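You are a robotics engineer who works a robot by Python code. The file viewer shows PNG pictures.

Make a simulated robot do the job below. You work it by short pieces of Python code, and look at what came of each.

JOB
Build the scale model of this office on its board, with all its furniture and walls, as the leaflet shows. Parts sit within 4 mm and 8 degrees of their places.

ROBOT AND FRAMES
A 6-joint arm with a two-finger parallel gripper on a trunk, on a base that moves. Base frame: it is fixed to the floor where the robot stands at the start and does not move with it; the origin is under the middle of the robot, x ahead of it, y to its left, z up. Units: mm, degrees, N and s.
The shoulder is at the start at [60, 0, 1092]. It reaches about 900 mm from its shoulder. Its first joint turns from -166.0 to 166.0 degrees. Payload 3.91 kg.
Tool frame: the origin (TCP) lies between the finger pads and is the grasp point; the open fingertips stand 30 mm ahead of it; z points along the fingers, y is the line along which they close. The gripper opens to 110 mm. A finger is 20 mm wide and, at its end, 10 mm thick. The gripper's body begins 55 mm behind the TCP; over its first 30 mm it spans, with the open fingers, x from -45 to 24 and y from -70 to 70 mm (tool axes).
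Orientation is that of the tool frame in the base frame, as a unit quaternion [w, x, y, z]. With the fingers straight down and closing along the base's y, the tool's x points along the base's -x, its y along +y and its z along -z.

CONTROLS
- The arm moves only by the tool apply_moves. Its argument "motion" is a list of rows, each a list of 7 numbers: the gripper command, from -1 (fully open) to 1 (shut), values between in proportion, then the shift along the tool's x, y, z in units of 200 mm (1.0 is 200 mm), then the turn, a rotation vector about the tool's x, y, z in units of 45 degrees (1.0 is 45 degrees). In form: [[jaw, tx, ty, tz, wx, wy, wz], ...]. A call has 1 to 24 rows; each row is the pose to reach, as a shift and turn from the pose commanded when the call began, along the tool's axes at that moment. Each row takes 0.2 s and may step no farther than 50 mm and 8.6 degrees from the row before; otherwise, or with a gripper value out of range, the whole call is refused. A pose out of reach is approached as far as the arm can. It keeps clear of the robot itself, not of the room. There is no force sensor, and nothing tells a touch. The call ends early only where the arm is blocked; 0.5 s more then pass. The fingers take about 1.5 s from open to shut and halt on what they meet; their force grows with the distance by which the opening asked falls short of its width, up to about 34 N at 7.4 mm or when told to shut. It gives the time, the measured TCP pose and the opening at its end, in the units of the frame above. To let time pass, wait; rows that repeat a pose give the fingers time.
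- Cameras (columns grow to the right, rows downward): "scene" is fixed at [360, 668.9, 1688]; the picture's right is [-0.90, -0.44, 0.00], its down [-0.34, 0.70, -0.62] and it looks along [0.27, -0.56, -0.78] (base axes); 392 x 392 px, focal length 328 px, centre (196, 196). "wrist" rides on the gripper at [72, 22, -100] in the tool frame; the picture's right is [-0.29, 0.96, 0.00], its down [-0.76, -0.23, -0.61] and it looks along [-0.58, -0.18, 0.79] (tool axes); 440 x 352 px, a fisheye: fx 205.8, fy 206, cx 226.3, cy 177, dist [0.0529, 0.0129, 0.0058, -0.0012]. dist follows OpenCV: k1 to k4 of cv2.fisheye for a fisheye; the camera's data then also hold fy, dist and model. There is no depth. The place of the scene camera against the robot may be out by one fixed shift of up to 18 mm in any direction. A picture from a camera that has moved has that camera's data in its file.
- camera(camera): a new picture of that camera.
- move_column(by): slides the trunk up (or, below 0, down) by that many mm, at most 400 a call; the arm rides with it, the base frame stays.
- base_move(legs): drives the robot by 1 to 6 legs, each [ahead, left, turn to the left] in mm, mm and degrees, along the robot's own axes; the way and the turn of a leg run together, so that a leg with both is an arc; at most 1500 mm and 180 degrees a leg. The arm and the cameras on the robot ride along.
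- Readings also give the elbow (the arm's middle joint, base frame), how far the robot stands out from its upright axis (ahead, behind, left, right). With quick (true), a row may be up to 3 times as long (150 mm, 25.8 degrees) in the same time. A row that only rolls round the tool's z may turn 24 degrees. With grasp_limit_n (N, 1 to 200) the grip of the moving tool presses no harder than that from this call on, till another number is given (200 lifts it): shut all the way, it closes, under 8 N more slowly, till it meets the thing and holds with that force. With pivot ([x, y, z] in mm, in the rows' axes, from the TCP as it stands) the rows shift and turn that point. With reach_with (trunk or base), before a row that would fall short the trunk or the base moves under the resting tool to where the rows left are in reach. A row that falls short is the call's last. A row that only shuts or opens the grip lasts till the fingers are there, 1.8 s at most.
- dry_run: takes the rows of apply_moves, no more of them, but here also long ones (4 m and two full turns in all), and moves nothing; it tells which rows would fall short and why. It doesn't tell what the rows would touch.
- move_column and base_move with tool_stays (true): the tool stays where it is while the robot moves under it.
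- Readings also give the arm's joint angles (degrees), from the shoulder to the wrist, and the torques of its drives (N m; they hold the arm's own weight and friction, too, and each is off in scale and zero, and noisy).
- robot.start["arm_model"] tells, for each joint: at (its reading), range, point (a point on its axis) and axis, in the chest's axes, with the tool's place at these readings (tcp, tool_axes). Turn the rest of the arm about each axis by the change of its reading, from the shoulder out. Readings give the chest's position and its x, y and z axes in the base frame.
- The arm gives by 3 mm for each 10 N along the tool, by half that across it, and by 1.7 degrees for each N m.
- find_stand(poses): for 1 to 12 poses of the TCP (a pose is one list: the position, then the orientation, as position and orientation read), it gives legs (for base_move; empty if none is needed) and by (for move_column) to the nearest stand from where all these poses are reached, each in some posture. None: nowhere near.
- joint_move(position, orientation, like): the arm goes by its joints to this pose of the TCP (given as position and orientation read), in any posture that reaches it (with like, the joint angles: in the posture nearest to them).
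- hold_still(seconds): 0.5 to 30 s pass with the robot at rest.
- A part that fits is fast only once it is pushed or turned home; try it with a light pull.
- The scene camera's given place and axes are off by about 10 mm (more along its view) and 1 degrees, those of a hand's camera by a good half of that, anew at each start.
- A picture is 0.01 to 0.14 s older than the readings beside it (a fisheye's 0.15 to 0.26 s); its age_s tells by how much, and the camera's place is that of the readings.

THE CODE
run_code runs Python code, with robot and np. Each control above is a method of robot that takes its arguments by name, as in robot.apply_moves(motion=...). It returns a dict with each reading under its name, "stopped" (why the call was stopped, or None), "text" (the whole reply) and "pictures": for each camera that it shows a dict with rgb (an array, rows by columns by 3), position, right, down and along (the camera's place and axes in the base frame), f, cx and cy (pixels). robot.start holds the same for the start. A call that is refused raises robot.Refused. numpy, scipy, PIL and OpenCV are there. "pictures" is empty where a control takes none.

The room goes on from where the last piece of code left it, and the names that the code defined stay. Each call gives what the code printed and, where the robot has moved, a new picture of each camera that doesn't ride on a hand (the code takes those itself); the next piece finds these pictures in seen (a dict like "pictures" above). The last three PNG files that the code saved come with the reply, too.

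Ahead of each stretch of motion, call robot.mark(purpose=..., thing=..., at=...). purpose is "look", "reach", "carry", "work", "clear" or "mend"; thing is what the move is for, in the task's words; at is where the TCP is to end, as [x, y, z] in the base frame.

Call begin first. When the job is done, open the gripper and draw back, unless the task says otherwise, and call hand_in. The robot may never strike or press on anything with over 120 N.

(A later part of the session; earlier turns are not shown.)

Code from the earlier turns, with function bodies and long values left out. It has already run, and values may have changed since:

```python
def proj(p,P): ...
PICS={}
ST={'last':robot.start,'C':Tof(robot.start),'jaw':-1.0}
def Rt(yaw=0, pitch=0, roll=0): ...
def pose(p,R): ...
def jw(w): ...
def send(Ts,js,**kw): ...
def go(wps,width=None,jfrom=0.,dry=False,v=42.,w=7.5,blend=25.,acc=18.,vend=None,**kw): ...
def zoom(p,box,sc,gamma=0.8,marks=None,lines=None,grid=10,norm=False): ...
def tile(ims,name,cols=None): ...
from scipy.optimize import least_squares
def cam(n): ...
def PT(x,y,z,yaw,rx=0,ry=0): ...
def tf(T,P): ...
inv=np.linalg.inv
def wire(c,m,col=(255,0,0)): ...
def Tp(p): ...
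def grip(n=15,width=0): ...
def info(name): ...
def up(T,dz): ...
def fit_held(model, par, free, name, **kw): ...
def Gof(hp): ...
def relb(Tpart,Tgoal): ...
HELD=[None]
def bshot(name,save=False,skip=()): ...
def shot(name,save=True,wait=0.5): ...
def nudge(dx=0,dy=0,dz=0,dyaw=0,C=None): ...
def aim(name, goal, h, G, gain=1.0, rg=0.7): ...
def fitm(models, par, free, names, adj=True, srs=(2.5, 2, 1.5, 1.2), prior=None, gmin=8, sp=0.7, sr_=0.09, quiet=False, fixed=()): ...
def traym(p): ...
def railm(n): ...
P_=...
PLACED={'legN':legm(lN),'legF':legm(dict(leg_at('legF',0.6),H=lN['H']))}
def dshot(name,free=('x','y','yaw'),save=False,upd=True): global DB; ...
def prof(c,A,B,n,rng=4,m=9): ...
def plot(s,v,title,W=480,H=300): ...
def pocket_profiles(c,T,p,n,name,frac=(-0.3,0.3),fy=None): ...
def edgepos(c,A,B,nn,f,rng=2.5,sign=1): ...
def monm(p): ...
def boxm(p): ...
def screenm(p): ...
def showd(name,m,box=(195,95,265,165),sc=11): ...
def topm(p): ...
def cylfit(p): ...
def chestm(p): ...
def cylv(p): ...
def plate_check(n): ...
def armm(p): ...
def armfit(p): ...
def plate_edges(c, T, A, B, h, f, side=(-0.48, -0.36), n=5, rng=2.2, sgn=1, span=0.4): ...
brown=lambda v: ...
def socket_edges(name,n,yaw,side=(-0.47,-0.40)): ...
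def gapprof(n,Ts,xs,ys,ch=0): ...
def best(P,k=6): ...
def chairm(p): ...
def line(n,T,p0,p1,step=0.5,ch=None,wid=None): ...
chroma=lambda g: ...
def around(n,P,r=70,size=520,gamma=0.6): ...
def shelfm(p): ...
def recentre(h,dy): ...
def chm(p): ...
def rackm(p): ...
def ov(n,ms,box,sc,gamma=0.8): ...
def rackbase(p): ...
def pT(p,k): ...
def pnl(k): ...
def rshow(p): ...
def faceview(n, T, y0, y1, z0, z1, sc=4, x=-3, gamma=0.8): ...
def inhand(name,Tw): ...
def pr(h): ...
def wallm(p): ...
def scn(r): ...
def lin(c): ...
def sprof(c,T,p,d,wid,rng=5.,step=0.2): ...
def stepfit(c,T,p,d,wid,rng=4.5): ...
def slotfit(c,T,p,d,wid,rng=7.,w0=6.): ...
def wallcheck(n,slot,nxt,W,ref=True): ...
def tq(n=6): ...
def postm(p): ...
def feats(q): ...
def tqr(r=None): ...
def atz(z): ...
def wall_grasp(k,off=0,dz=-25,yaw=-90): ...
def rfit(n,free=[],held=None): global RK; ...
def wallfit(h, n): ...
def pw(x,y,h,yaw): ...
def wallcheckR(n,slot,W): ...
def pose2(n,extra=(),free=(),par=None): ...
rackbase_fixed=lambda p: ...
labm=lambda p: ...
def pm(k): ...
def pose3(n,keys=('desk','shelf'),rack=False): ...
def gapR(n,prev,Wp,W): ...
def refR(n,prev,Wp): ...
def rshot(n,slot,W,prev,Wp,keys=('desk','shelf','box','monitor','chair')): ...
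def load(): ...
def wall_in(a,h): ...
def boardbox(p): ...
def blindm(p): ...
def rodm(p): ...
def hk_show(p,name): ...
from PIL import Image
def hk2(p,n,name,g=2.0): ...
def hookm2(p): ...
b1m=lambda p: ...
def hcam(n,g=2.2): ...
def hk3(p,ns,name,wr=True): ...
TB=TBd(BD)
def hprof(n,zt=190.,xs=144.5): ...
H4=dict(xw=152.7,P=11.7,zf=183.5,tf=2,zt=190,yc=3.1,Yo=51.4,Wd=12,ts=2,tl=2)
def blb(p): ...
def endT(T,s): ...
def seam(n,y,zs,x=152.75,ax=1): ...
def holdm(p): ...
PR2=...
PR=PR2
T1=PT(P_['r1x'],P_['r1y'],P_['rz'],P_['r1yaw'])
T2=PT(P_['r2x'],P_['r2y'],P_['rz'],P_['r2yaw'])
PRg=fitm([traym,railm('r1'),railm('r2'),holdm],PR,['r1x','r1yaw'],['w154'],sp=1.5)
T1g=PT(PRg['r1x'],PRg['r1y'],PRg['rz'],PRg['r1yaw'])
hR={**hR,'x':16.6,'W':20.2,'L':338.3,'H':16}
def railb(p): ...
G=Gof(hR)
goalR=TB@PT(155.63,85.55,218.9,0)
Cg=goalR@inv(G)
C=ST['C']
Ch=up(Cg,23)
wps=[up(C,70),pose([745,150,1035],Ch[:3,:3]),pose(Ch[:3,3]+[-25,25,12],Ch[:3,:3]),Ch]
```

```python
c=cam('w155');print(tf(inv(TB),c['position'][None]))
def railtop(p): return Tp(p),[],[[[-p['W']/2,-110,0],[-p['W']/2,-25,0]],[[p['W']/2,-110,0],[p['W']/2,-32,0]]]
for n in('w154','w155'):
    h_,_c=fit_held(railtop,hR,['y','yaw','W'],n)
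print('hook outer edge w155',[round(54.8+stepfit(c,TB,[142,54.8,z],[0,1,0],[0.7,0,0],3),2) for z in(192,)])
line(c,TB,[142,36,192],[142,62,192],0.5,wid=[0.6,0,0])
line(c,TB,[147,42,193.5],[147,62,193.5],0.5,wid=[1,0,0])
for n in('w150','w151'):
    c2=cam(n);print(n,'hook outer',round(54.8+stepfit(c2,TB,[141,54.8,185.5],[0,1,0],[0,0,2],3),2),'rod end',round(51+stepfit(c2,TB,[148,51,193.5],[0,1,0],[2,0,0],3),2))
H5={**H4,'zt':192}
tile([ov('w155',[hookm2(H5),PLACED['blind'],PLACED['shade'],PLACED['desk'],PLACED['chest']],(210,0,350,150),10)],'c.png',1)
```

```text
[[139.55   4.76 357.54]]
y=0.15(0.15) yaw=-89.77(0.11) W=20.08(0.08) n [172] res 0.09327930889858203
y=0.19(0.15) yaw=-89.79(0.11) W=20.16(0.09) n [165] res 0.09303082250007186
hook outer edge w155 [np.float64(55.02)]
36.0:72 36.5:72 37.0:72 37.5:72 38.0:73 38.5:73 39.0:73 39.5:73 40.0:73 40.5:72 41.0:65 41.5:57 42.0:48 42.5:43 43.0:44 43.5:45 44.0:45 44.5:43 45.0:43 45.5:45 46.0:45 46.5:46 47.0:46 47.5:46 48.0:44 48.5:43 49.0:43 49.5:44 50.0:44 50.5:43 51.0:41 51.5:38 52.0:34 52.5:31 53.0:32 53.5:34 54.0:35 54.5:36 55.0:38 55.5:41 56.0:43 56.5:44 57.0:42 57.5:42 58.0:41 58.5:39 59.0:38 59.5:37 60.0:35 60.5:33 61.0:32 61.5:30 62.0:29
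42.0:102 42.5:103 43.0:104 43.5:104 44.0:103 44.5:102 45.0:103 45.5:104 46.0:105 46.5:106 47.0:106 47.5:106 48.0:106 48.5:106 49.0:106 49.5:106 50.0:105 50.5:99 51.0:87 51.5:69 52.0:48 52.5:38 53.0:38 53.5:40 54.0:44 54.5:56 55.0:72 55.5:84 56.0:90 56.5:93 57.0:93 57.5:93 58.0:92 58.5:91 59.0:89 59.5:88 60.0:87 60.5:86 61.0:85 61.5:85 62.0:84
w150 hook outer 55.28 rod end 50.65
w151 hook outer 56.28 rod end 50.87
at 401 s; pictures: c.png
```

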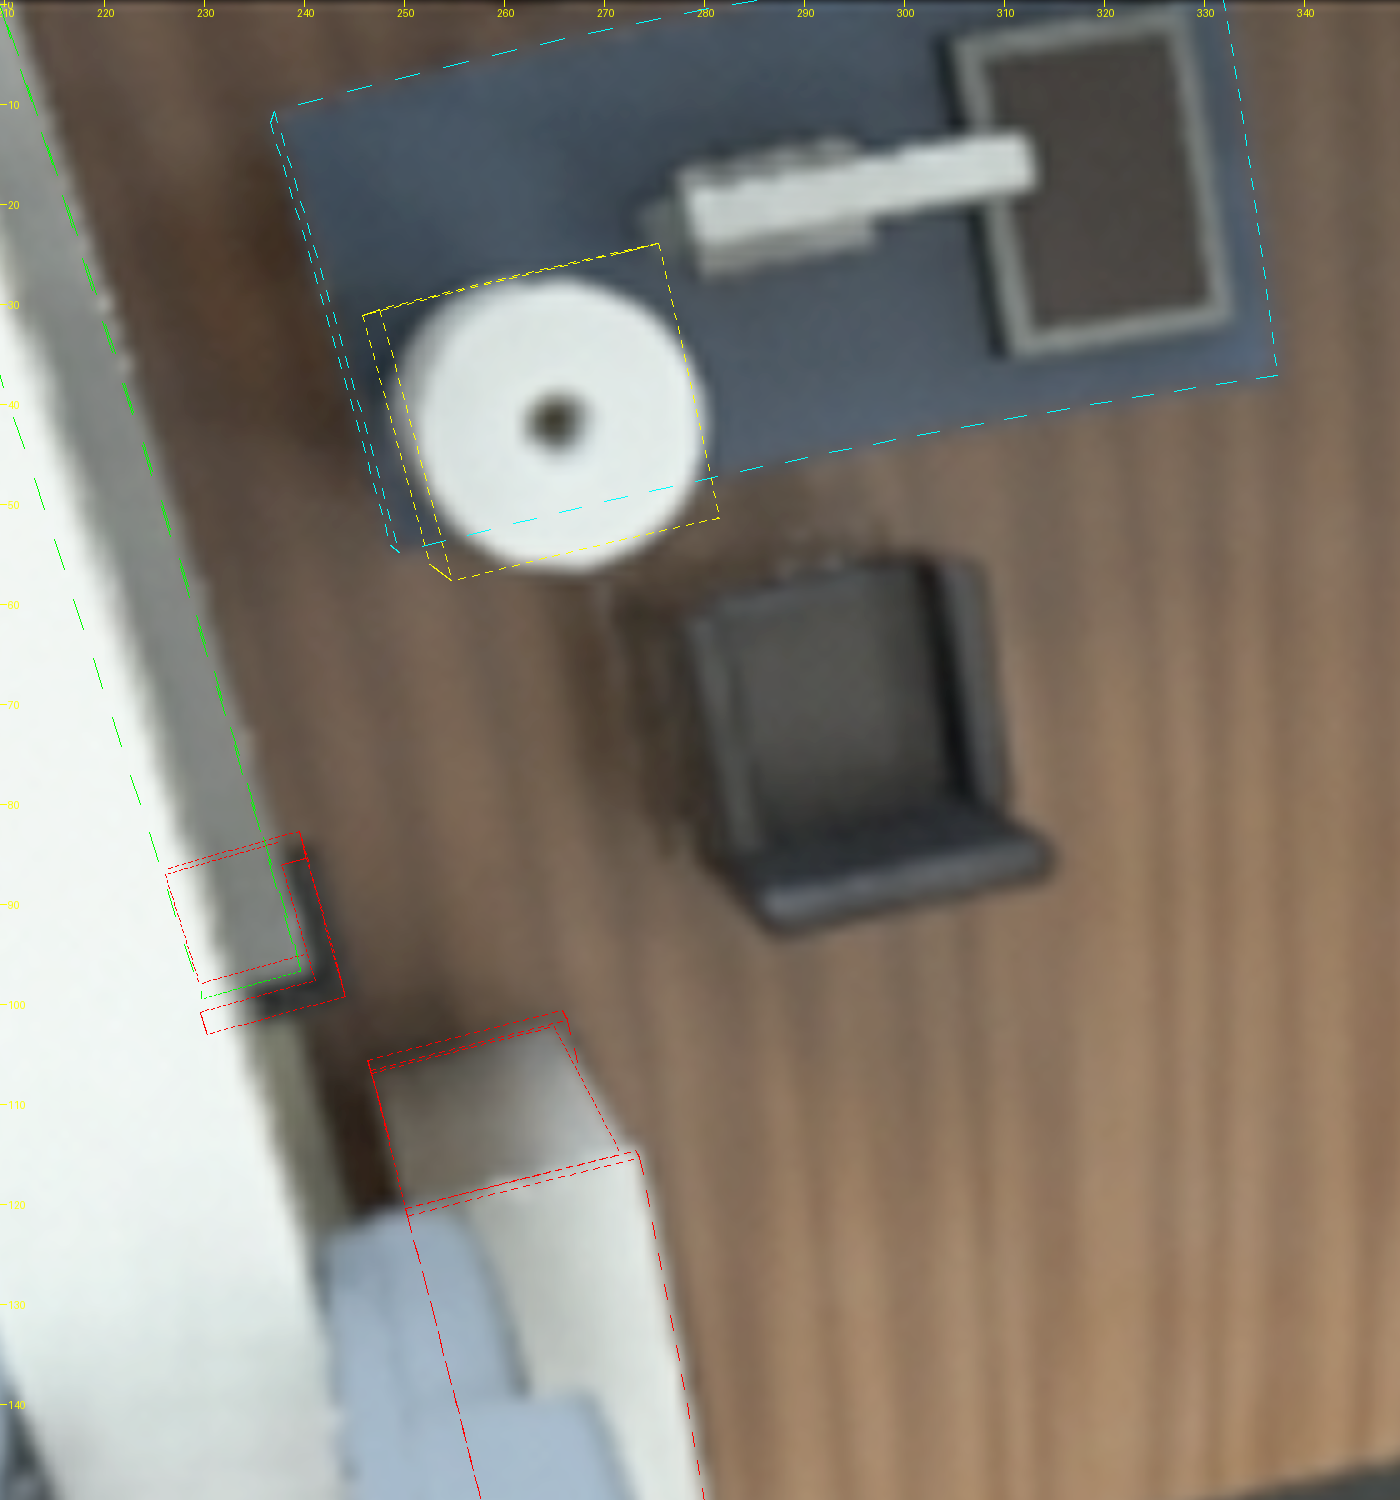

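```python
Cn=aim('w155',goalR,14,G,0.9,0.5);print(relb(Cn,ST['C']))
go(Cn,v=15,acc=8)
def chk(n):
    p=bshot(n,save=False,skip=('legN','legF'));tqr()
    pose3(n,keys=('desk','chest','arm','b1','b2','b3'))
    print('rail',relb(PICS[n]['Tb']@G,goalR));c=cam(n)
    print('hook outer',round(54.8+stepfit(c,TB,[147,54.8,192],[0,1,0],[1,0,0],2.5),2),'rod end',round(51.3+stepfit(c,TB,[146,51.3,193.5],[0,1,0],[1,0,0],2.5),2),'rod front',[round(143.9+stepfit(c,TB,[143.9,y,193.5],[1,0,0],[0,5,0],2.5),2) for y in(-10,10,30)])
    fit_held(railtop,hR,['y','yaw','W'],n)
c=cam('w155');print('hook outer',round(54.8+stepfit(c,TB,[146,54.8,192],[0,1,0],[1,0,0],2.5),2),'rod end',round(51.3+stepfit(c,TB,[146,51.3,193.5],[0,1,0],[1,0,0],2.5),2))
chk('w156')
```

```text
[-1.42  0.44 -7.96 -0.07 -0.04  0.05]
t 402.2 pos [867.7, -79.9, 1041.4] err [ 0.8   1.96 -0.1 ] rot [ 0.15  0.21 -0.09] w 19.2 stop None 
   q [7.8, 72.3, 0.0, 19.7, -0.1, 87.9, -95.7] tq [0.46, -24.5, -0.37, -7.64, -0.09, 0.09, -0.08] chest [140.3, 10.7, 1150.2]
hook outer 55.51 rod end 51.23
w156 fused-cmd [ 0.32  1.37 -0.79] [ 0.21  0.19 -0.05]
  board says [ 1.1   0.23 -0.    0.03 -0.09 -0.  ]
   j1 0.26 j2 -0.01 j4 -0.15 j5 -0.10 j6 0.02
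 res 0.27
   w156 377 [ 1.22 -0.69 -0.23  0.01 -0.03 -0.04]
rail [ 0.06  1.23 14.05  0.15  0.12 -0.04]
hook outer 54.7 rod end 51.01 rod front [np.float64(143.37), np.float64(143.06), np.float64(143.54)]
y=0.20(0.16) yaw=-89.80(0.12) W=20.17(0.09) n [164] res 0.09451566583596825
at 403 s; pictures: scene
```

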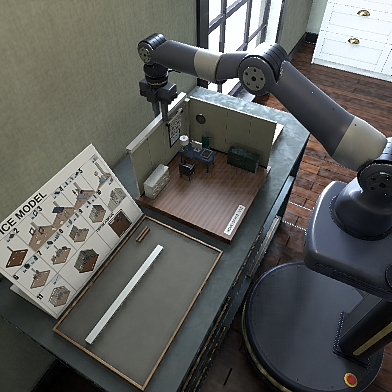

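```python
go(nudge(0,-0.8,-0.5),v=8,acc=5)
chk('w157')
```

```text
t 403.2 pos [867.2, -82.5, 1040.0] err [ 0.33  0.16 -1.  ] rot [ 0.15  0.21 -0.09] w 19.2 stop None 
   q [7.8, 72.6, 0.0, 19.4, -0.1, 88.0, -95.7] tq [0.45, -24.99, -0.4, -7.67, -0.07, -0.1, -0.04] chest [140.3, 10.7, 1150.2]
w157 fused-cmd [ 0.22  0.93 -0.65] [ 0.21  0.19 -0.02]
  board says [ 1.5   0.55 -0.11  0.05 -0.13 -0.03]
   j1 0.19 j2 0.08 j4 -0.04 j5 -0.10 j6 0.00
 res 0.25
   w157 386 [ 1.56  0.23 -0.49  0.01 -0.07 -0.05]
rail [ 0.3   0.91 13.45  0.15  0.08 -0.03]
hook outer 55.94 rod end 51.01 rod front [np.float64(143.3), np.float64(143.5), np.float64(143.15)]
y=0.22(0.16) yaw=-89.79(0.12) W=20.17(0.09) n [162] res 0.09661163726886118
at 404 s; pictures: scene
```

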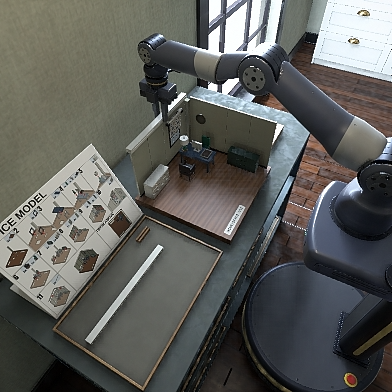

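```python
a=nudge(-0.2,-0.7,-0.4);send([a,a,up(a,-1.5),up(a,-3.2),up(a,-5)],[ST['jaw']]*5)
chk('w158')
```

```text
t 405.2 pos [866.9, -84.2, 1034.7] err [ 0.25 -0.85 -0.9 ] rot [ 0.15  0.21 -0.09] w 19.2 stop None 
   q [8.1, 72.7, 0.0, 20.1, 0.0, 87.1, -96.0] tq [0.22, -25.07, -0.34, -7.89, -0.18, 0.05, -0.01] chest [140.3, 10.7, 1150.2]
w158 fused-cmd [-0.03 -0.99 -1.74] [ 0.21  0.18 -0.04]
  board says [ 1.25  0.45  0.02  0.05 -0.1  -0.02]
   j1 0.33 j2 0.02 j4 -0.03 j5 -0.10 j6 -0.01
 res 0.26
   w158 389 [ 1.25 -0.01 -0.43  0.03 -0.04 -0.05]
rail [-0.4  -1.95  7.02  0.17  0.11 -0.05]
hook outer 54.75 rod end 50.63 rod front [np.float64(145.65), np.float64(145.65), np.float64(145.65)]
y=0.27(0.16) yaw=-89.77(0.12) W=20.22(0.09) n [161] res 0.10111343523059607
at 406 s; pictures: scene
```

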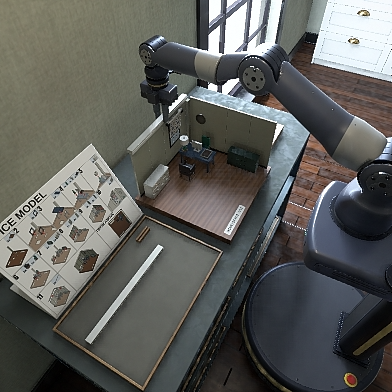

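```python
go(nudge(0.1,0.8,-6.0),v=6,acc=4)
chk('w159')
```

```text
t 406.5 pos [864.5, -82.1, 1029.1] err [-2.27  0.45 -0.5 ] rot [ 0.15  0.21 -0.09] w 19.2 stop None 
   q [7.9, 72.9, 0.0, 20.7, -0.1, 86.4, -95.8] tq [-0.09, -25.55, -0.35, -7.21, -0.12, -0.09, -0.01] chest [140.3, 10.7, 1150.2]
w159 fused-cmd [-1.22  0.1  -0.61] [ 0.2   0.21 -0.05]
  board says [ 1.71  0.73 -0.12  0.07 -0.15 -0.04]
   j1 0.37 j2 0.09 j4 -0.14 j5 -0.10 j6 0.00
 res 0.26
   w159 378 [ 2.43  0.06 -0.09  0.06 -0.07 -0.03]
rail [-0.35  0.01  2.49  0.19  0.1  -0.04]
hook outer 55.24 rod end 50.74 rod front [np.float64(145.65), np.float64(145.65), np.float64(145.65)]
y=0.22(0.16) yaw=-89.81(0.12) W=20.18(0.09) n [160] res 0.09523612808538101
at 407 s; pictures: scene
```

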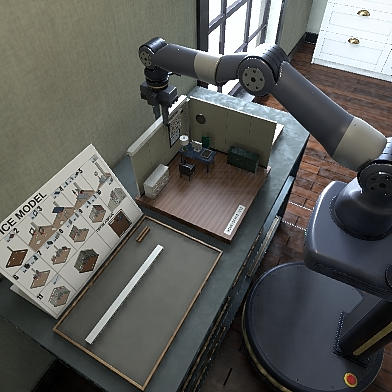

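```python
go(nudge(0.1,0,-4.5),v=5,acc=4)
chk('w160')
```

```text
t 407.4 pos [867.9, -82.4, 1028.8] err [1.03 0.16 3.7 ] rot [ 0.06  0.13 -0.09] w 19.2 stop None 
   q [7.9, 73.3, 0.0, 19.9, -0.1, 86.7, -95.7] tq [0.01, -21.15, -0.41, -5.94, 0.15, 0.05, -0.07] chest [140.0, 10.6, 1150.3]
w160 fused-cmd [ 1.15 -0.22  3.42] [ 0.13  0.11 -0.11]
  board says [ 1.28  0.51  0.09  0.06 -0.11 -0.01]
   j1 -0.21 j2 4.10 j4 1.59 j5 0.09 j6 -0.02
 res 0.25
   w160 386 [ 1.26  0.23 -0.11  0.04 -0.08  0.  ]
rail [ 1.   -0.13  1.98  0.1  -0.   -0.06]
hook outer 55.1 rod end 51.16 rod front [np.float64(143.82), np.float64(143.62), np.float64(143.42)]
y=0.27(0.16) yaw=-89.79(0.12) W=20.22(0.10) n [158] res 0.09978831983966728
at 408 s; pictures: scene
```

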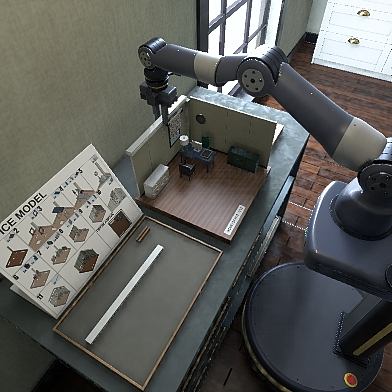

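```python
C0=ST['C'].copy()
robot.mark(purpose='work',thing='top rail',at=list(C0[:3,3].round()))
go(nudge(-1.8,0,-5),v=5,acc=4)
chk('w161')
```

```text
t 408.5 pos [865.7, -83.9, 1029.8] err [ 0.62 -1.4   9.7 ] rot [ 0.14 -0.28  0.08] w 19.2 stop None 
   q [7.9, 72.8, 0.0, 21.1, -0.1, 85.7, -95.8] tq [2.14, -14.26, -0.26, -2.1, -0.41, -0.08, -0.14] chest [140.3, 11.8, 1151.0]
w161 fused-cmd [ 0.49 -0.34  9.27] [ 0.14 -0.31  0.01]
  board says [ 1.67  0.62 -0.23  0.05 -0.14 -0.06]
   j1 1.26 j2 10.61 j4 4.61 j5 -0.38 j6 -0.01
 res 0.25
   w161 388 [ 1.83  0.08 -0.89  0.04 -0.04 -0.1 ]
rail [-0.76 -0.4   2.05  0.13 -0.39 -0.04]
hook outer 54.53 rod end 50.31 rod front [np.float64(145.65), np.float64(145.65), np.float64(145.65)]
y=0.22(0.15) yaw=-89.83(0.12) W=20.21(0.09) n [170] res 0.0935362244277811
at 409 s; pictures: scene
```

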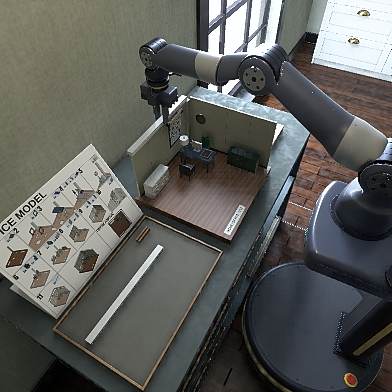

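```python
PLACED['rail1']=(TB@PT(155.63,85.55,220.9,0),railb(hR)[1])
robot.mark(purpose='clear',thing='top rail',at=list((C0[:3,3]+[0,0,40]).round()))
Cu=nudge(-0.5,0,3.2,C=C0)
send([Cu,Cu],[ST['jaw'],jw(32)]);HELD[0]=None
g2=tf(T2,np.array([[0,-17,0.]]))[0];print(g2)
robot.mark(purpose='reach',thing='top rail',at=[round(g2[0]),round(g2[1]),800])
R2=Rt(86.0)
go([up(Cu,32),pose([800,-20,1066],Rt(87.5)),pose([745,250,960],R2),pose([g2[0],g2[1]-5,880],R2),pose([g2[0]-0.5,g2[1],845],R2)],blend=14)
p=shot('w162');info('w162')
PICS['w162']['held']=None;PICS['w162']['placed']={}
_=fitm([traym,railm('r2'),holdm],PR,[],['w162'],sp=1.5);print(PICS['w162']['Tb'][:3,3]);pr(inhand('w162',T2))
r=robot.camera(camera='scene');Image.fromarray(r['pictures']['scene']['rgb'][70:250,110:300]).resize((1140,1080),Image.LANCZOS).save('d.png')
```

```text
t 409.8 pos [867.0, -83.3, 1027.4] err [ 0.63 -0.76 -0.9 ] rot [ 0.14 -0.12  0.08] w 31.9 stop None 
   q [7.9, 72.8, 0.0, 21.1, -0.1, 85.9, -95.8] tq [0.14, -25.26, -0.38, -7.04, -0.08, -0.11, -0.02] chest [141.1, 10.9, 1150.3]
[720.1  386.65 781.83]
t 414.1 pos [720.5, 387.7, 844.8] err [ 0.9   1.05 -0.2 ] rot [ 0.16 -0.17  0.19] w 31.9 stop None 
   q [-35.8, 81.8, 0.0, 35.6, 0.2, 62.3, -50.5] tq [0.48, -24.71, -0.25, -6.13, -0.05, 0.08, -0.05] chest [140.4, 12.4, 1151.5]
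w162 fused-cmd [ 0.7   1.34 -0.5 ] [ 0.24 -0.02  0.16]
 res 0.08
   w162 482 [ 0.54 -0.74  0.2  -0.04 -0.05  0.05]
[720.84 387.26 844.71]
{'x': 16.12, 'y': 0.68, 'z': -62.93, 'yaw': -90.26, 'rx': -0.2, 'ry': 0.06}
at 415 s; pictures: scene, w162.png, d.png
```

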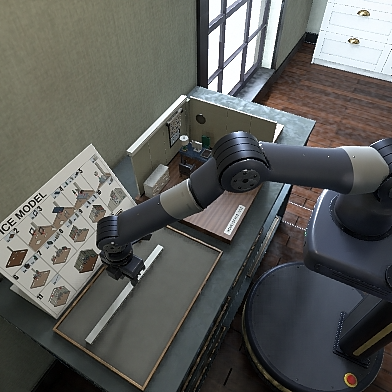

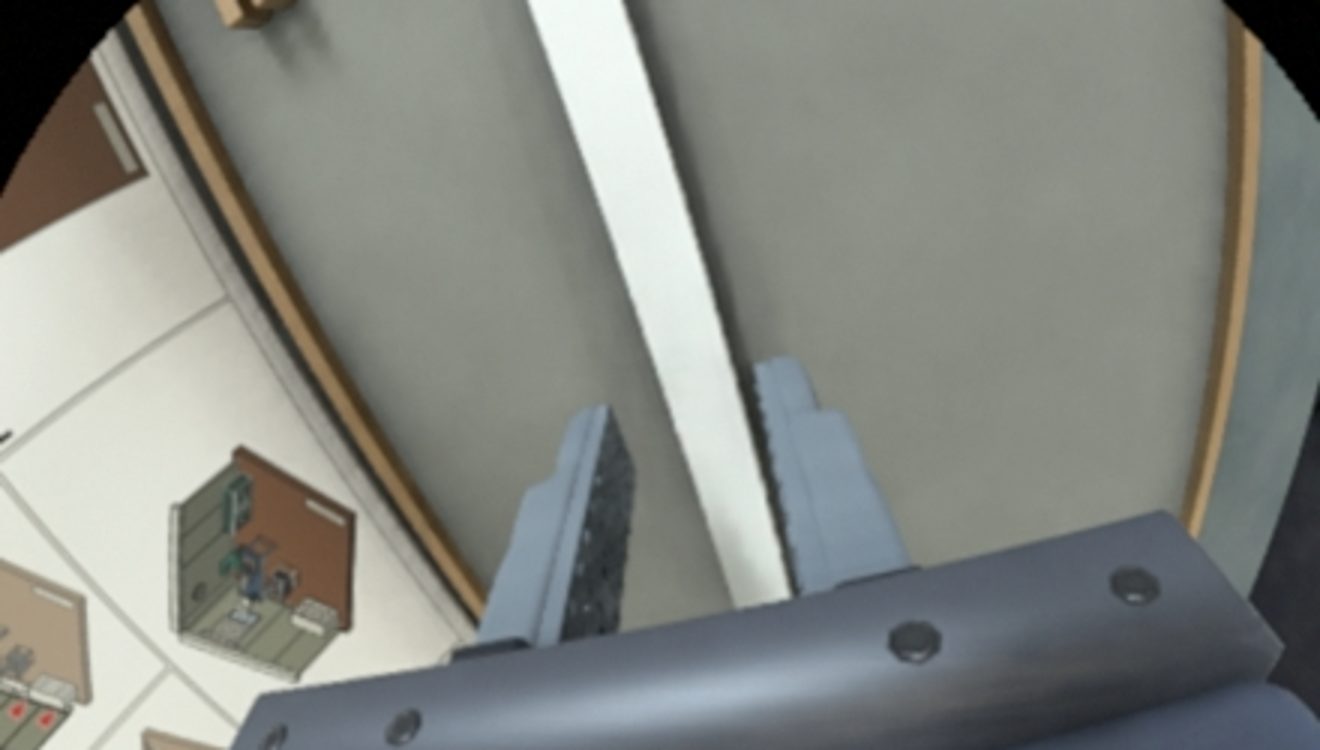

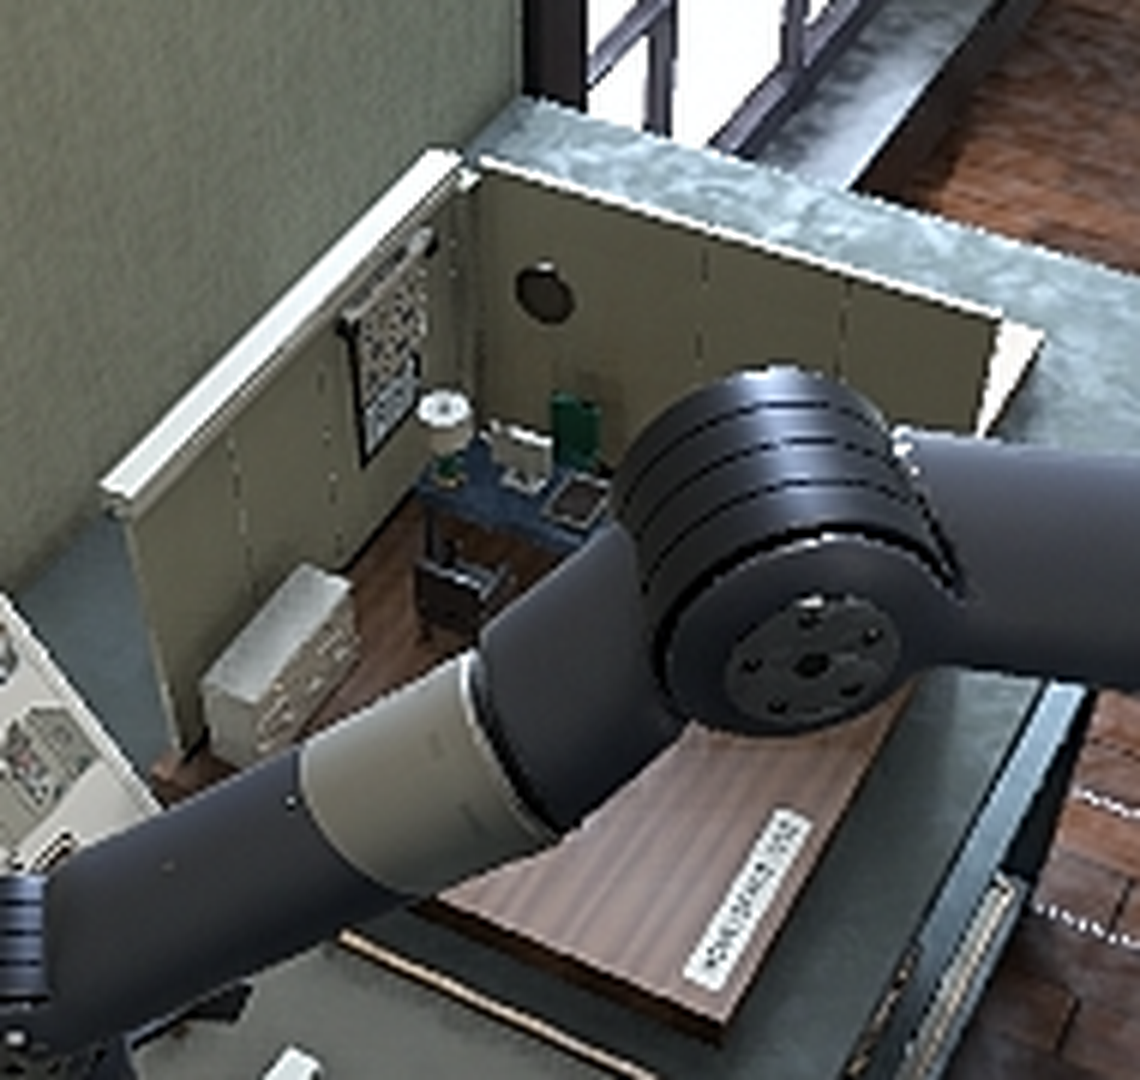

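```python
go(pose([719.2,386.0,800.8],Rt(85.85)),v=28,acc=12)
p=shot('w163',save=False);info('w163');tqr()
PICS['w163']['held']=None;PICS['w163']['placed']={}
_=fitm([traym,railm('r2'),holdm],PR,[],['w163'],sp=1.5);print(PICS['w163']['Tb'][:3,3]);hh=inhand('w163',T2);pr(hh)
if abs(hh['y'])<1.5 and -21.5<hh['z']<-17:
    grip(30);p=shot('w164',save=True);info('w164');tqr()
    PICS['w164']['held']=None;PICS['w164']['placed']={}
    PRg=fitm([traym,railm('r2'),holdm],PR,['r2x','r2yaw'],['w164'],sp=1.5);print(PICS['w164']['Tb'][:3,3])
    T2g=PT(PRg['r2x'],PRg['r2y'],PRg['rz'],PRg['r2yaw']);pr(inhand('w164',T2g))
```

```text
t 415.6 pos [719.4, 385.8, 798.6] err [ 0.2 -0.2 -2.2] rot [ 0.08  0.08 -0.15] w 31.9 stop None 
   q [-35.7, 87.4, 0.0, 32.2, 0.1, 60.4, -50.1] tq [0.23, -24.77, -0.25, -6.14, -0.08, -0.09, -0.07] chest [140.4, 12.4, 1151.5]
w163 fused-cmd [ 0.22  0.19 -2.41] [ 0.14 -0.01 -0.14]
   j1 0.07 j2 -0.25 j4 -0.04 j5 -0.08 j6 -0.03
 res 0.09
   w163 370 [ 0.81  0.04  1.08 -0.02 -0.04  0.01]
[720.23 386.24 799.46]
{'x': 17.36, 'y': 0.24, 'z': -17.67, 'yaw': -89.76, 'rx': -0.12, 'ry': 0.03}
t 417.0 pos [719.6, 386.2, 798.6] err [ 0.4  0.2 -2.2] rot [ 0.01  0.16 -0.15] w 19.3 stop None 
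   q [-35.7, 87.5, 0.0, 31.8, 0.2, 60.7, -50.1] tq [0.54, -25.57, -0.22, -5.96, -0.07, -0.03, -0.04] chest [140.4, 12.4, 1151.5]
w164 fused-cmd [ 0.59  0.4  -1.89] [-0.01  0.13 -0.21]
   j1 0.24 j2 -0.54 j4 0.02 j5 -0.01 j6 -0.07
r2x=721.74(0.34) r2yaw=-4.15(0.15) res 0.09
   w164 317 [ 0.83 -0.04  0.68 -0.02 -0.01  0.01]
[720.62 386.37 799.6 ]
{'x': 17.29, 'y': 0.15, 'z': -17.75, 'yaw': -89.8, 'rx': 0.04, 'ry': -0.12}
at 418 s; pictures: scene, w164.png
```

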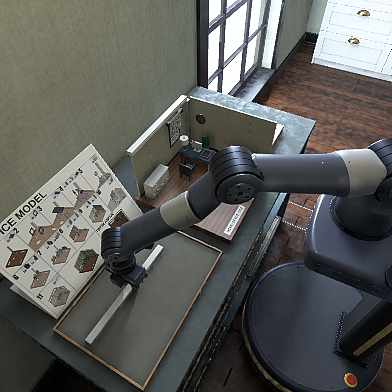

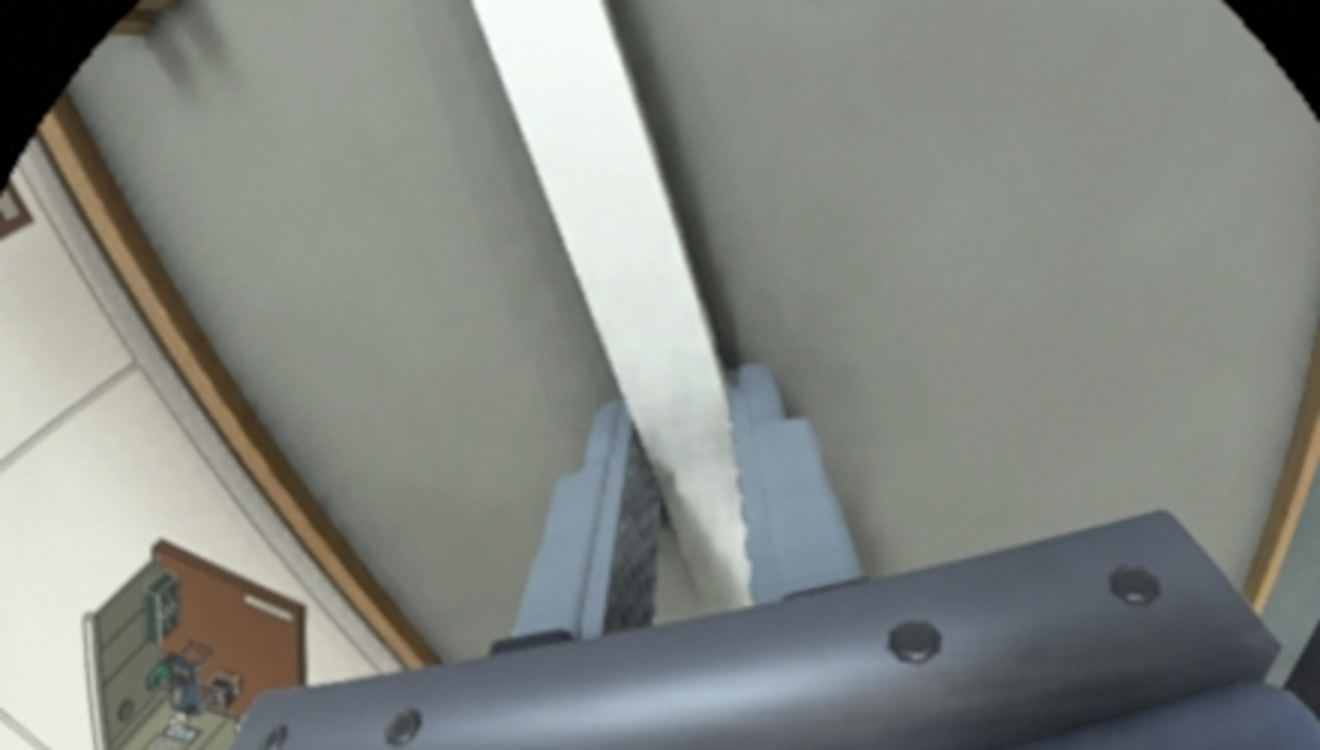

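```python
def tri2(obs): 
    def res(P): return np.concatenate([proj(cam(n),P[None])[0]-np.array(uv) for n,uv in obs])
    r=least_squares(res,[840,320,790.]);return r.x,np.abs(r.fun).max()
A=tri2([('w162',(75.8,98.8)),('w154',(57.5,178.8)),('w152',(79.8,154)),('w164',(44.5,121.5))]);print(A)
B=tri2([('w162',(49,58)),('w154',(26,142.5)),('w152',(54.3,120)),('w141',(278.8,131.5)),('w142',(285.5,149))]);print(B)
Cc=tri2([('w152',(18.5,207.5)),('w162',(-0.5,155)),('w141',(428,165))]);print(Cc)
```

```text
(array([848.66, 311.05, 771.96]), np.float64(0.38381347683156264))
(array([847.92, 265.05, 774.76]), np.float64(0.34559637486415795))
(array([835.87, 323.24, 880.57]), np.float64(67.93370930503306))
at 418 s; pictures: none, as the robot has not moved
```

```python
Cc=tri2([('w152',(18.5,207.5)),('w162',(-0.5,155))]);print(Cc)
u=Cc[0]-A[0];u/=np.linalg.norm(u);nrm=np.cross(u,B[0]-A[0]);nrm/=np.linalg.norm(nrm);v=np.cross(nrm,u);v*=np.sign(v[1]);print(u,v)
TL=pose(A[0],np.c_[u,v,np.cross(u,v)])
def lin(n,s0):
    c=cam(n);s,g=sprof(c,TL,[s0,0,0],[0,1,0],[5,0,0],rng=5);g=g.mean(1)
    def res(x): 
        Am=np.c_[np.ones_like(s),s,np.exp(-((s-x[0])/x[1])**2)];return g-Am@np.linalg.lstsq(Am,g,rcond=None)[0]
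    return round(least_squares(res,[0,1.2],bounds=([-3,.3],[3,3])).x[0],2)
for n in('w141','w142','w143','w145','w152','w153','w154','w162','w163','w164'): print(n,[lin(n,s0) for s0 in(8,18,28)])
```

```text
(array([891.64, 310.64, 845.67]), np.float64(1.5323430653460264))
[ 0.5  -0.    0.86] [ 0.04  1.   -0.02]
w141 [np.float64(-0.13), np.float64(-0.92), np.float64(-2.27)]
w142 [np.float64(2.33), np.float64(-1.98), np.float64(-1.19)]
w143 [np.float64(1.55), np.float64(-1.75), np.float64(-0.55)]
w145 [np.float64(2.11), np.float64(-0.02), np.float64(2.63)]
w152 [np.float64(-0.43), np.float64(-0.59), np.float64(-0.78)]
w153 [np.float64(-0.42), np.float64(-0.6), np.float64(-0.71)]
w154 [np.float64(-0.4), np.float64(-0.56), np.float64(-0.68)]
w162 [np.float64(-0.26), np.float64(-0.42), np.float64(-0.6)]
w163 [np.float64(0.14), np.float64(0.03), np.float64(-0.17)]
w164 [np.float64(-0.24), np.float64(-0.39), np.float64(-0.59)]
at 418 s; pictures: none, as the robot has not moved
```

```python
hR1=dict(hR)
hR={**inhand('w164',T2g),'x':17.45,'W':20.2,'L':338.5,'H':16}
h_,_c=fit_held(railtop,hR,['y','yaw','W'],'w164');hR.update(y=h_['y'],yaw=h_['yaw'])
G=Gof(hR);HELD[0]=(G,railb(hR)[1])
goalR=TB@PT(-26.0,-96.58,220.9,-90)
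Cg=goalR@inv(G);print(Cg[:3,3])
robot.mark(purpose='carry',thing='top rail',at=list(Cg[:3,3].round()))
C=ST['C'];Ch=up(Cg,21)
wps=[up(C,60),pose([675,210,1000],Rt(56)),pose([640,-90,1060],Rt(6)),pose(Ch[:3,3]+[-6,25,12],Ch[:3,:3]),Ch]
go(wps,v=38,acc=12,blend=20)
p=bshot('w165',save=True,skip=('legN','legF'));tqr()
pose3('w165',keys=('desk','shelf','arm','chest'))
print(relb(PICS['w165']['Tb']@G,goalR));h_,_c=fit_held(railtop,hR,['y','yaw','W'],'w165')
```

```text
y=0.11(0.15) yaw=-89.83(0.11) W=20.14(0.08) n [170] res 0.08930854304199538
[ 663.57 -241.13 1026.87]
t 423.0 pos [664.4, -240.6, 1045.7] err [ 0.83  0.53 -2.17] rot [-0.   -0.04 -0.15] w 19.3 stop None 
   q [28.4, 45.7, 0.0, 70.3, 0.1, 64.0, -26.3] tq [-0.1, -18.83, -0.28, -6.56, -0.1, -0.07, -0.01] chest [140.1, 10.1, 1151.1]
w165 fused-cmd [ 1.24  0.29 -2.48] [-0.02 -0.13 -0.14]
  board says [ 0.    0.05  0.05  0.01  0.   -0.  ]
   j1 0.15 j2 -0.24 j4 0.12 j5 -0.07 j6 0.00
 res 0.31
   w165 471 [-0.21 -0.89  1.22 -0.06 -0.01  0.09]
[ 1.1  -0.6  19.78 -0.07 -0.14 -0.06]
y=-0.21(0.15) yaw=-89.96(0.12) W=20.15(0.08) n [171] res 0.09938807538913731
at 424 s; pictures: scene, w165.png
```

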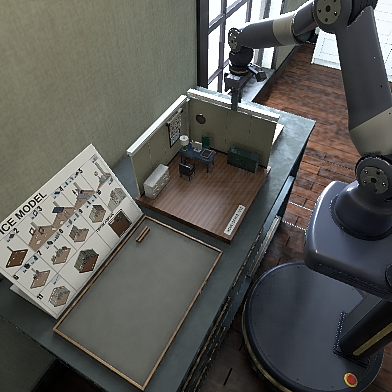

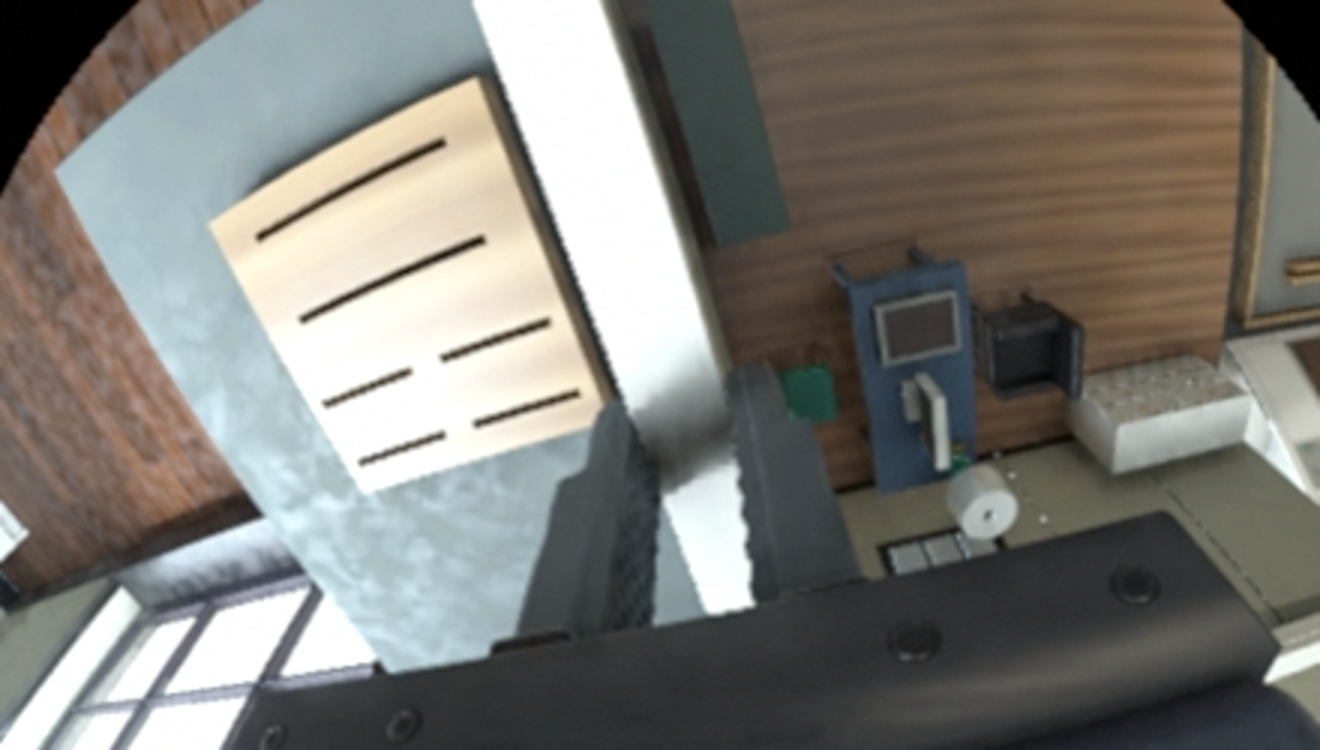

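```python
pose3('w165',keys=('desk','shelf','arm','chest'),rack=True);print(relb(PICS['w165']['Tb']@G,goalR))
def chk2(n):
    p=bshot(n,save=False,skip=('legN','legF'));tqr()
    pose3(n,keys=('desk','shelf','arm','chest'),rack=True)
    print('rail',relb(PICS[n]['Tb']@G,goalR));fit_held(railtop,hR,['y','yaw','W'],n)
Cn=aim('w165',goalR,12.5,G,0.8,0.5);print(relb(Cn,ST['C']))
go(Cn,v=15,acc=8)
chk2('w166')
```

```text
res 0.22
   w165 676 [-0.24 -1.    0.88 -0.   -0.01  0.07]
[ 1.07 -0.7  19.44 -0.02 -0.14 -0.07]
[-0.84  0.55 -6.92  0.01  0.07  0.04]
t 424.2 pos [664.3, -240.5, 1040.8] err [ 1.54  0.05 -0.15] rot [-0.02 -0.11 -0.19] w 19.3 stop None 
   q [28.4, 46.0, 0.0, 70.9, 0.1, 63.1, -26.3] tq [0.18, -18.92, -0.33, -6.24, -0.07, -0.04, -0.04] chest [140.0, 10.1, 1151.1]
w166 fused-cmd [ 1.6   0.04 -0.55] [-0.06 -0.13 -0.19]
  board says [-0.   -0.02 -0.02 -0.   -0.    0.  ]
   j1 0.15 j2 -0.57 j4 -0.19 j5 -0.08 j6 0.02
 res 0.25
   w166 726 [-0.55 -0.75 -0.17  0.04 -0.03  0.08]
rail [ 0.26 -0.14 13.39 -0.   -0.09 -0.07]
y=-0.19(0.15) yaw=-89.97(0.11) W=20.14(0.08) n [170] res 0.09670720616469367
at 425 s; pictures: scene
```

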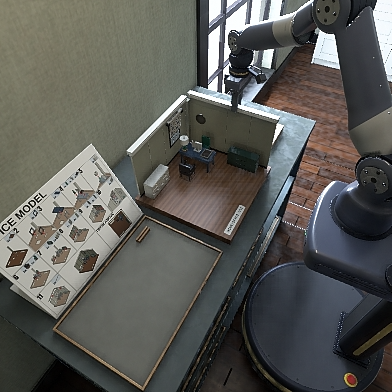

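```python
go(nudge(-0.1,0.2,-9.0),v=6,acc=4)
chk2('w167')
```

```text
t 425.6 pos [661.7, -240.3, 1032.0] err [-0.96  0.05  0.05] rot [-0.02 -0.11 -0.19] w 19.3 stop None 
   q [28.4, 46.7, 0.0, 71.5, 0.1, 61.9, -26.3] tq [0.12, -19.16, -0.41, -6.11, -0.09, -0.05, -0.04] chest [140.0, 10.1, 1151.1]
w167 fused-cmd [-0.08  0.32 -0.53] [-0.04 -0.16 -0.16]
  board says [-0.01 -0.17 -0.17 -0.02  0.   -0.  ]
   j1 0.22 j2 -0.58 j4 -0.13 j5 -0.06 j6 -0.01
 res 0.26
   w167 709 [-0.01 -1.12 -0.27  0.03 -0.03  0.04]
rail [-0.96 -0.08  4.31  0.01 -0.12 -0.08]
y=-0.18(0.15) yaw=-89.97(0.12) W=20.14(0.08) n [170] res 0.09802401868964722
at 426 s; pictures: scene
```

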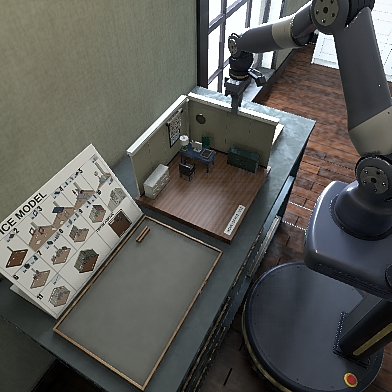

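```python
C0=ST['C'].copy()
robot.mark(purpose='work',thing='top rail',at=list((C0[:3,3]-[0,0,4.3]).round()))
go(nudge(0.3,0.1,-11.0),v=5,acc=4)
chk2('w168')
```

```text
t 426.9 pos [661.7, -240.2, 1027.1] err [-1.27  0.06  6.15] rot [-0.25 -0.11 -0.08] w 19.3 stop None 
   q [28.3, 47.3, 0.0, 71.4, -0.1, 61.2, -26.2] tq [-0.96, -10.03, -0.2, -2.71, 0.12, -0.64, 0.02] chest [138.9, 10.3, 1151.4]
w168 fused-cmd [-0.57  0.22  5.44] [-0.21 -0.21 -0.09]
  board says [-0.   -0.04 -0.04 -0.01  0.01 -0.01]
   j1 -0.35 j2 7.59 j4 3.57 j5 0.17 j6 -0.50
 res 0.26
   w168 720 [ 0.39 -1.21  0.46  0.02 -0.03  0.01]
rail [-0.72 -0.22  0.03 -0.18 -0.18 -0.05]
y=-0.18(0.15) yaw=-89.97(0.11) W=20.12(0.08) n [170] res 0.09480750078859095
at 427 s; pictures: scene
```

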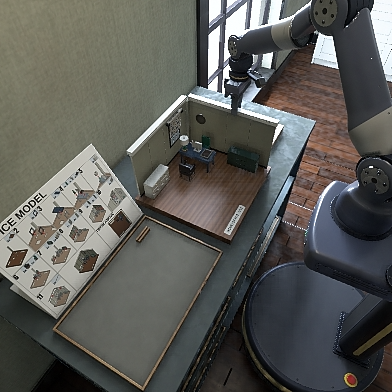

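```python
PLACED['rail2']=(goalR.copy(),railb(hR)[1])
Cu=nudge(0,0,6.0)
Tend=pose([575,-95,1110],Rt(-12,25))
robot.mark(purpose='clear',thing='top rail',at=[575,-95,1110])
send([Cu,Cu],[ST['jaw'],jw(34)]);HELD[0]=None
wps=[up(Cu,40),Tend]
go(wps,dry=True)
go(wps,width=110,jfrom=0.6,blend=14,grasp_limit_n=200)
p=shot('w169',wait=0.8);info('w169');print(ST['last']['width'])
r=robot.camera(camera='scene');Image.fromarray(r['pictures']['scene']['rgb'][70:260,105:300]).resize((1170,1140),Image.LANCZOS).save('c.png')
```

```text
t 428.2 pos [664.4, -238.1, 1025.1] err [ 1.43  2.16 -1.85] rot [ 0.22  0.   -0.08] w 34.2 stop None 
   q [28.4, 47.3, 0.0, 71.4, 0.2, 61.6, -26.3] tq [0.52, -19.42, -0.29, -5.97, -0.07, -0.05, -0.04] chest [139.0, 10.1, 1149.8]
7 rows every row is in reach
t 430.7 pos [576.3, -99.1, 1108.0] err [ 1.3 -4.1 -2. ] rot [0.16 0.01 0.16] w 109.9 stop None 
   q [17.5, 12.4, 0.0, 112.8, 5.0, 30.0, -9.4] tq [0.4, -8.63, -0.26, -6.45, 0.02, -0.43, -0.06] chest [139.9, 11.8, 1149.2]
w169 fused-cmd [ 1.76 -4.3  -1.79] [ 0.15 -0.08  0.17]
109.9
at 432 s; pictures: scene, w169.png, c.png
```

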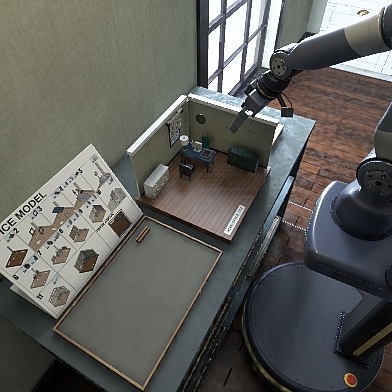

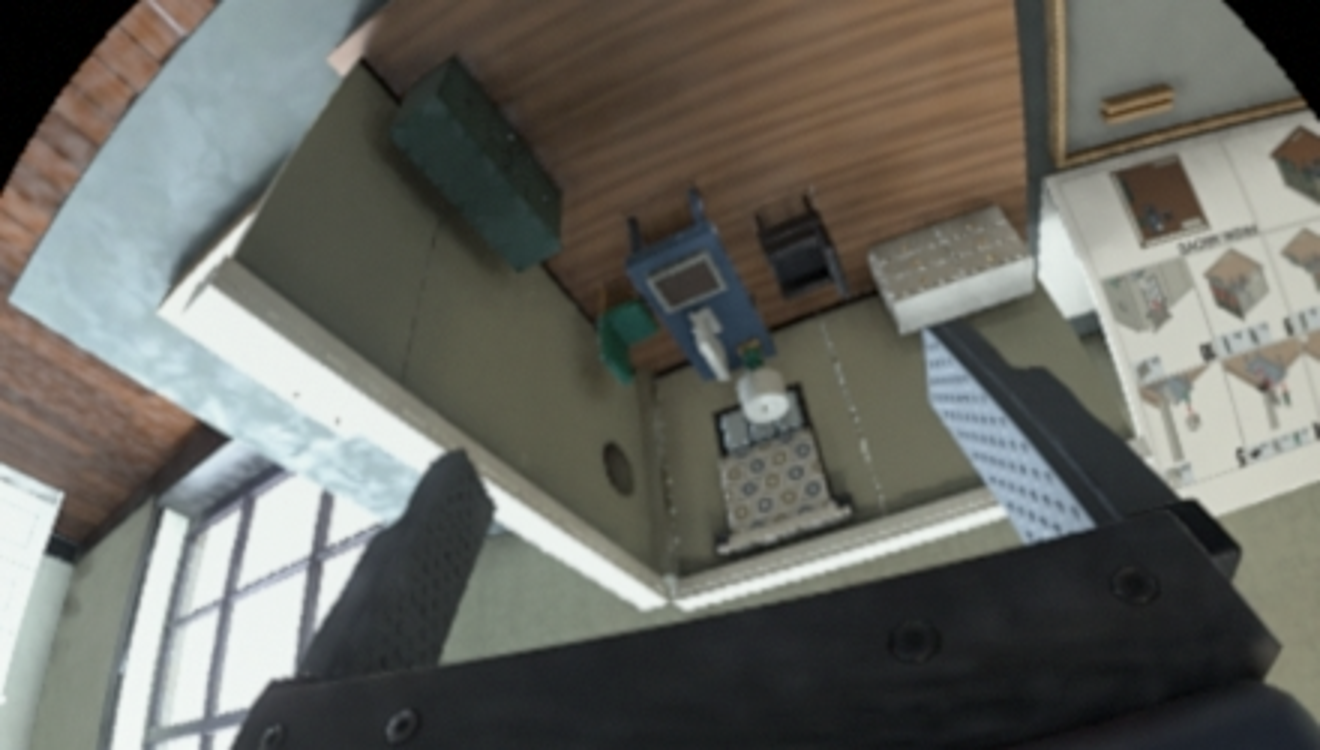

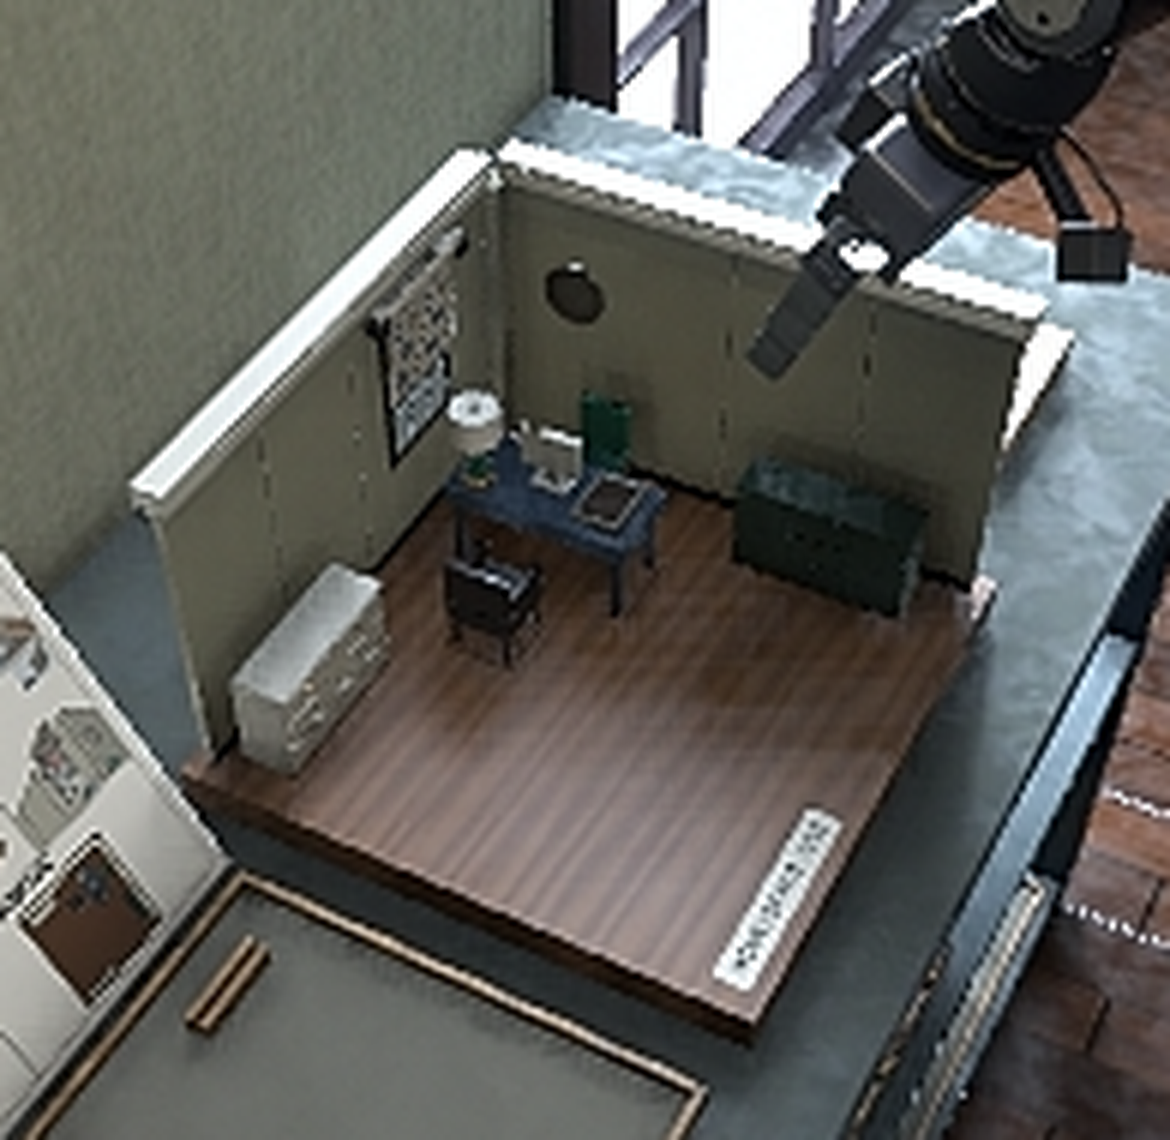

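```python
PICS['w169']['held']=None;PICS['w169']['placed']=dict(PLACED);PICS['w169']['skip']=('legN','legF')
pose3('w169',keys=('desk','shelf','chest','r2','r3','b1','b2'))
c=cam('w169')
L=[]
for k,col in(('rail1',(255,0,0)),('rail2',(255,0,0)),('blind',(0,255,0)),('desk',(0,255,255)),('shade',(255,255,0)),('monitor',(255,255,0)),('box',(255,0,255)),('arm',(255,255,0)),('chair',(255,255,0)),('shelf',(255,255,0)),('chest',(255,0,0)),('r3',(0,255,0)),('b3',(0,255,0))): L+=wire(c,PLACED[k],col)
zoom(c,(45,5,395,215),5,0.7,lines=L).save('d.png')
sc_=scn(robot.camera(camera='scene')['pictures']['scene']);L=[]
for k,col in(('rail1',(255,0,0)),('rail2',(255,0,0)),('blind',(0,255,0)),('r3',(0,255,0)),('b3',(0,255,0)),('chest',(255,255,0))): L+=wire(sc_,PLACED[k],col)
zoom(sc_,(115,80,295,215),9,0.8,lines=L).save('a.png')
def rl(k):
    return lambda p:(PLACED[k][0]@Tp(p),PLACED[k][1])
PICS['w169']['placed']={}
for k in('rail2','rail1'):
    print(k);_=fitm([rl(k)],dict(x=0,y=0,z=0,yaw=0,rx=0,ry=0),['x','y','z','rx','yaw'],['w169'],adj=False,prior=dict(x=2,y=2,z=2,rx=1,yaw=1))
```

```text
res 0.51
   w169 639 [-1.45  1.24  1.57 -0.18  0.04 -0.02]
rail2
x=0.15(0.98) y=-0.52(0.33) z=1.26(0.96) rx=0.36(0.31) yaw=0.36(0.31) res 0.08
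   w169 233 
rail1
x=0.46(1.71) y=1.06(1.26) z=0.80(0.76) rx=0.39(0.39) yaw=0.19(0.83) res 0.11
   w169 120
at 432 s; pictures: d.png, a.png
```

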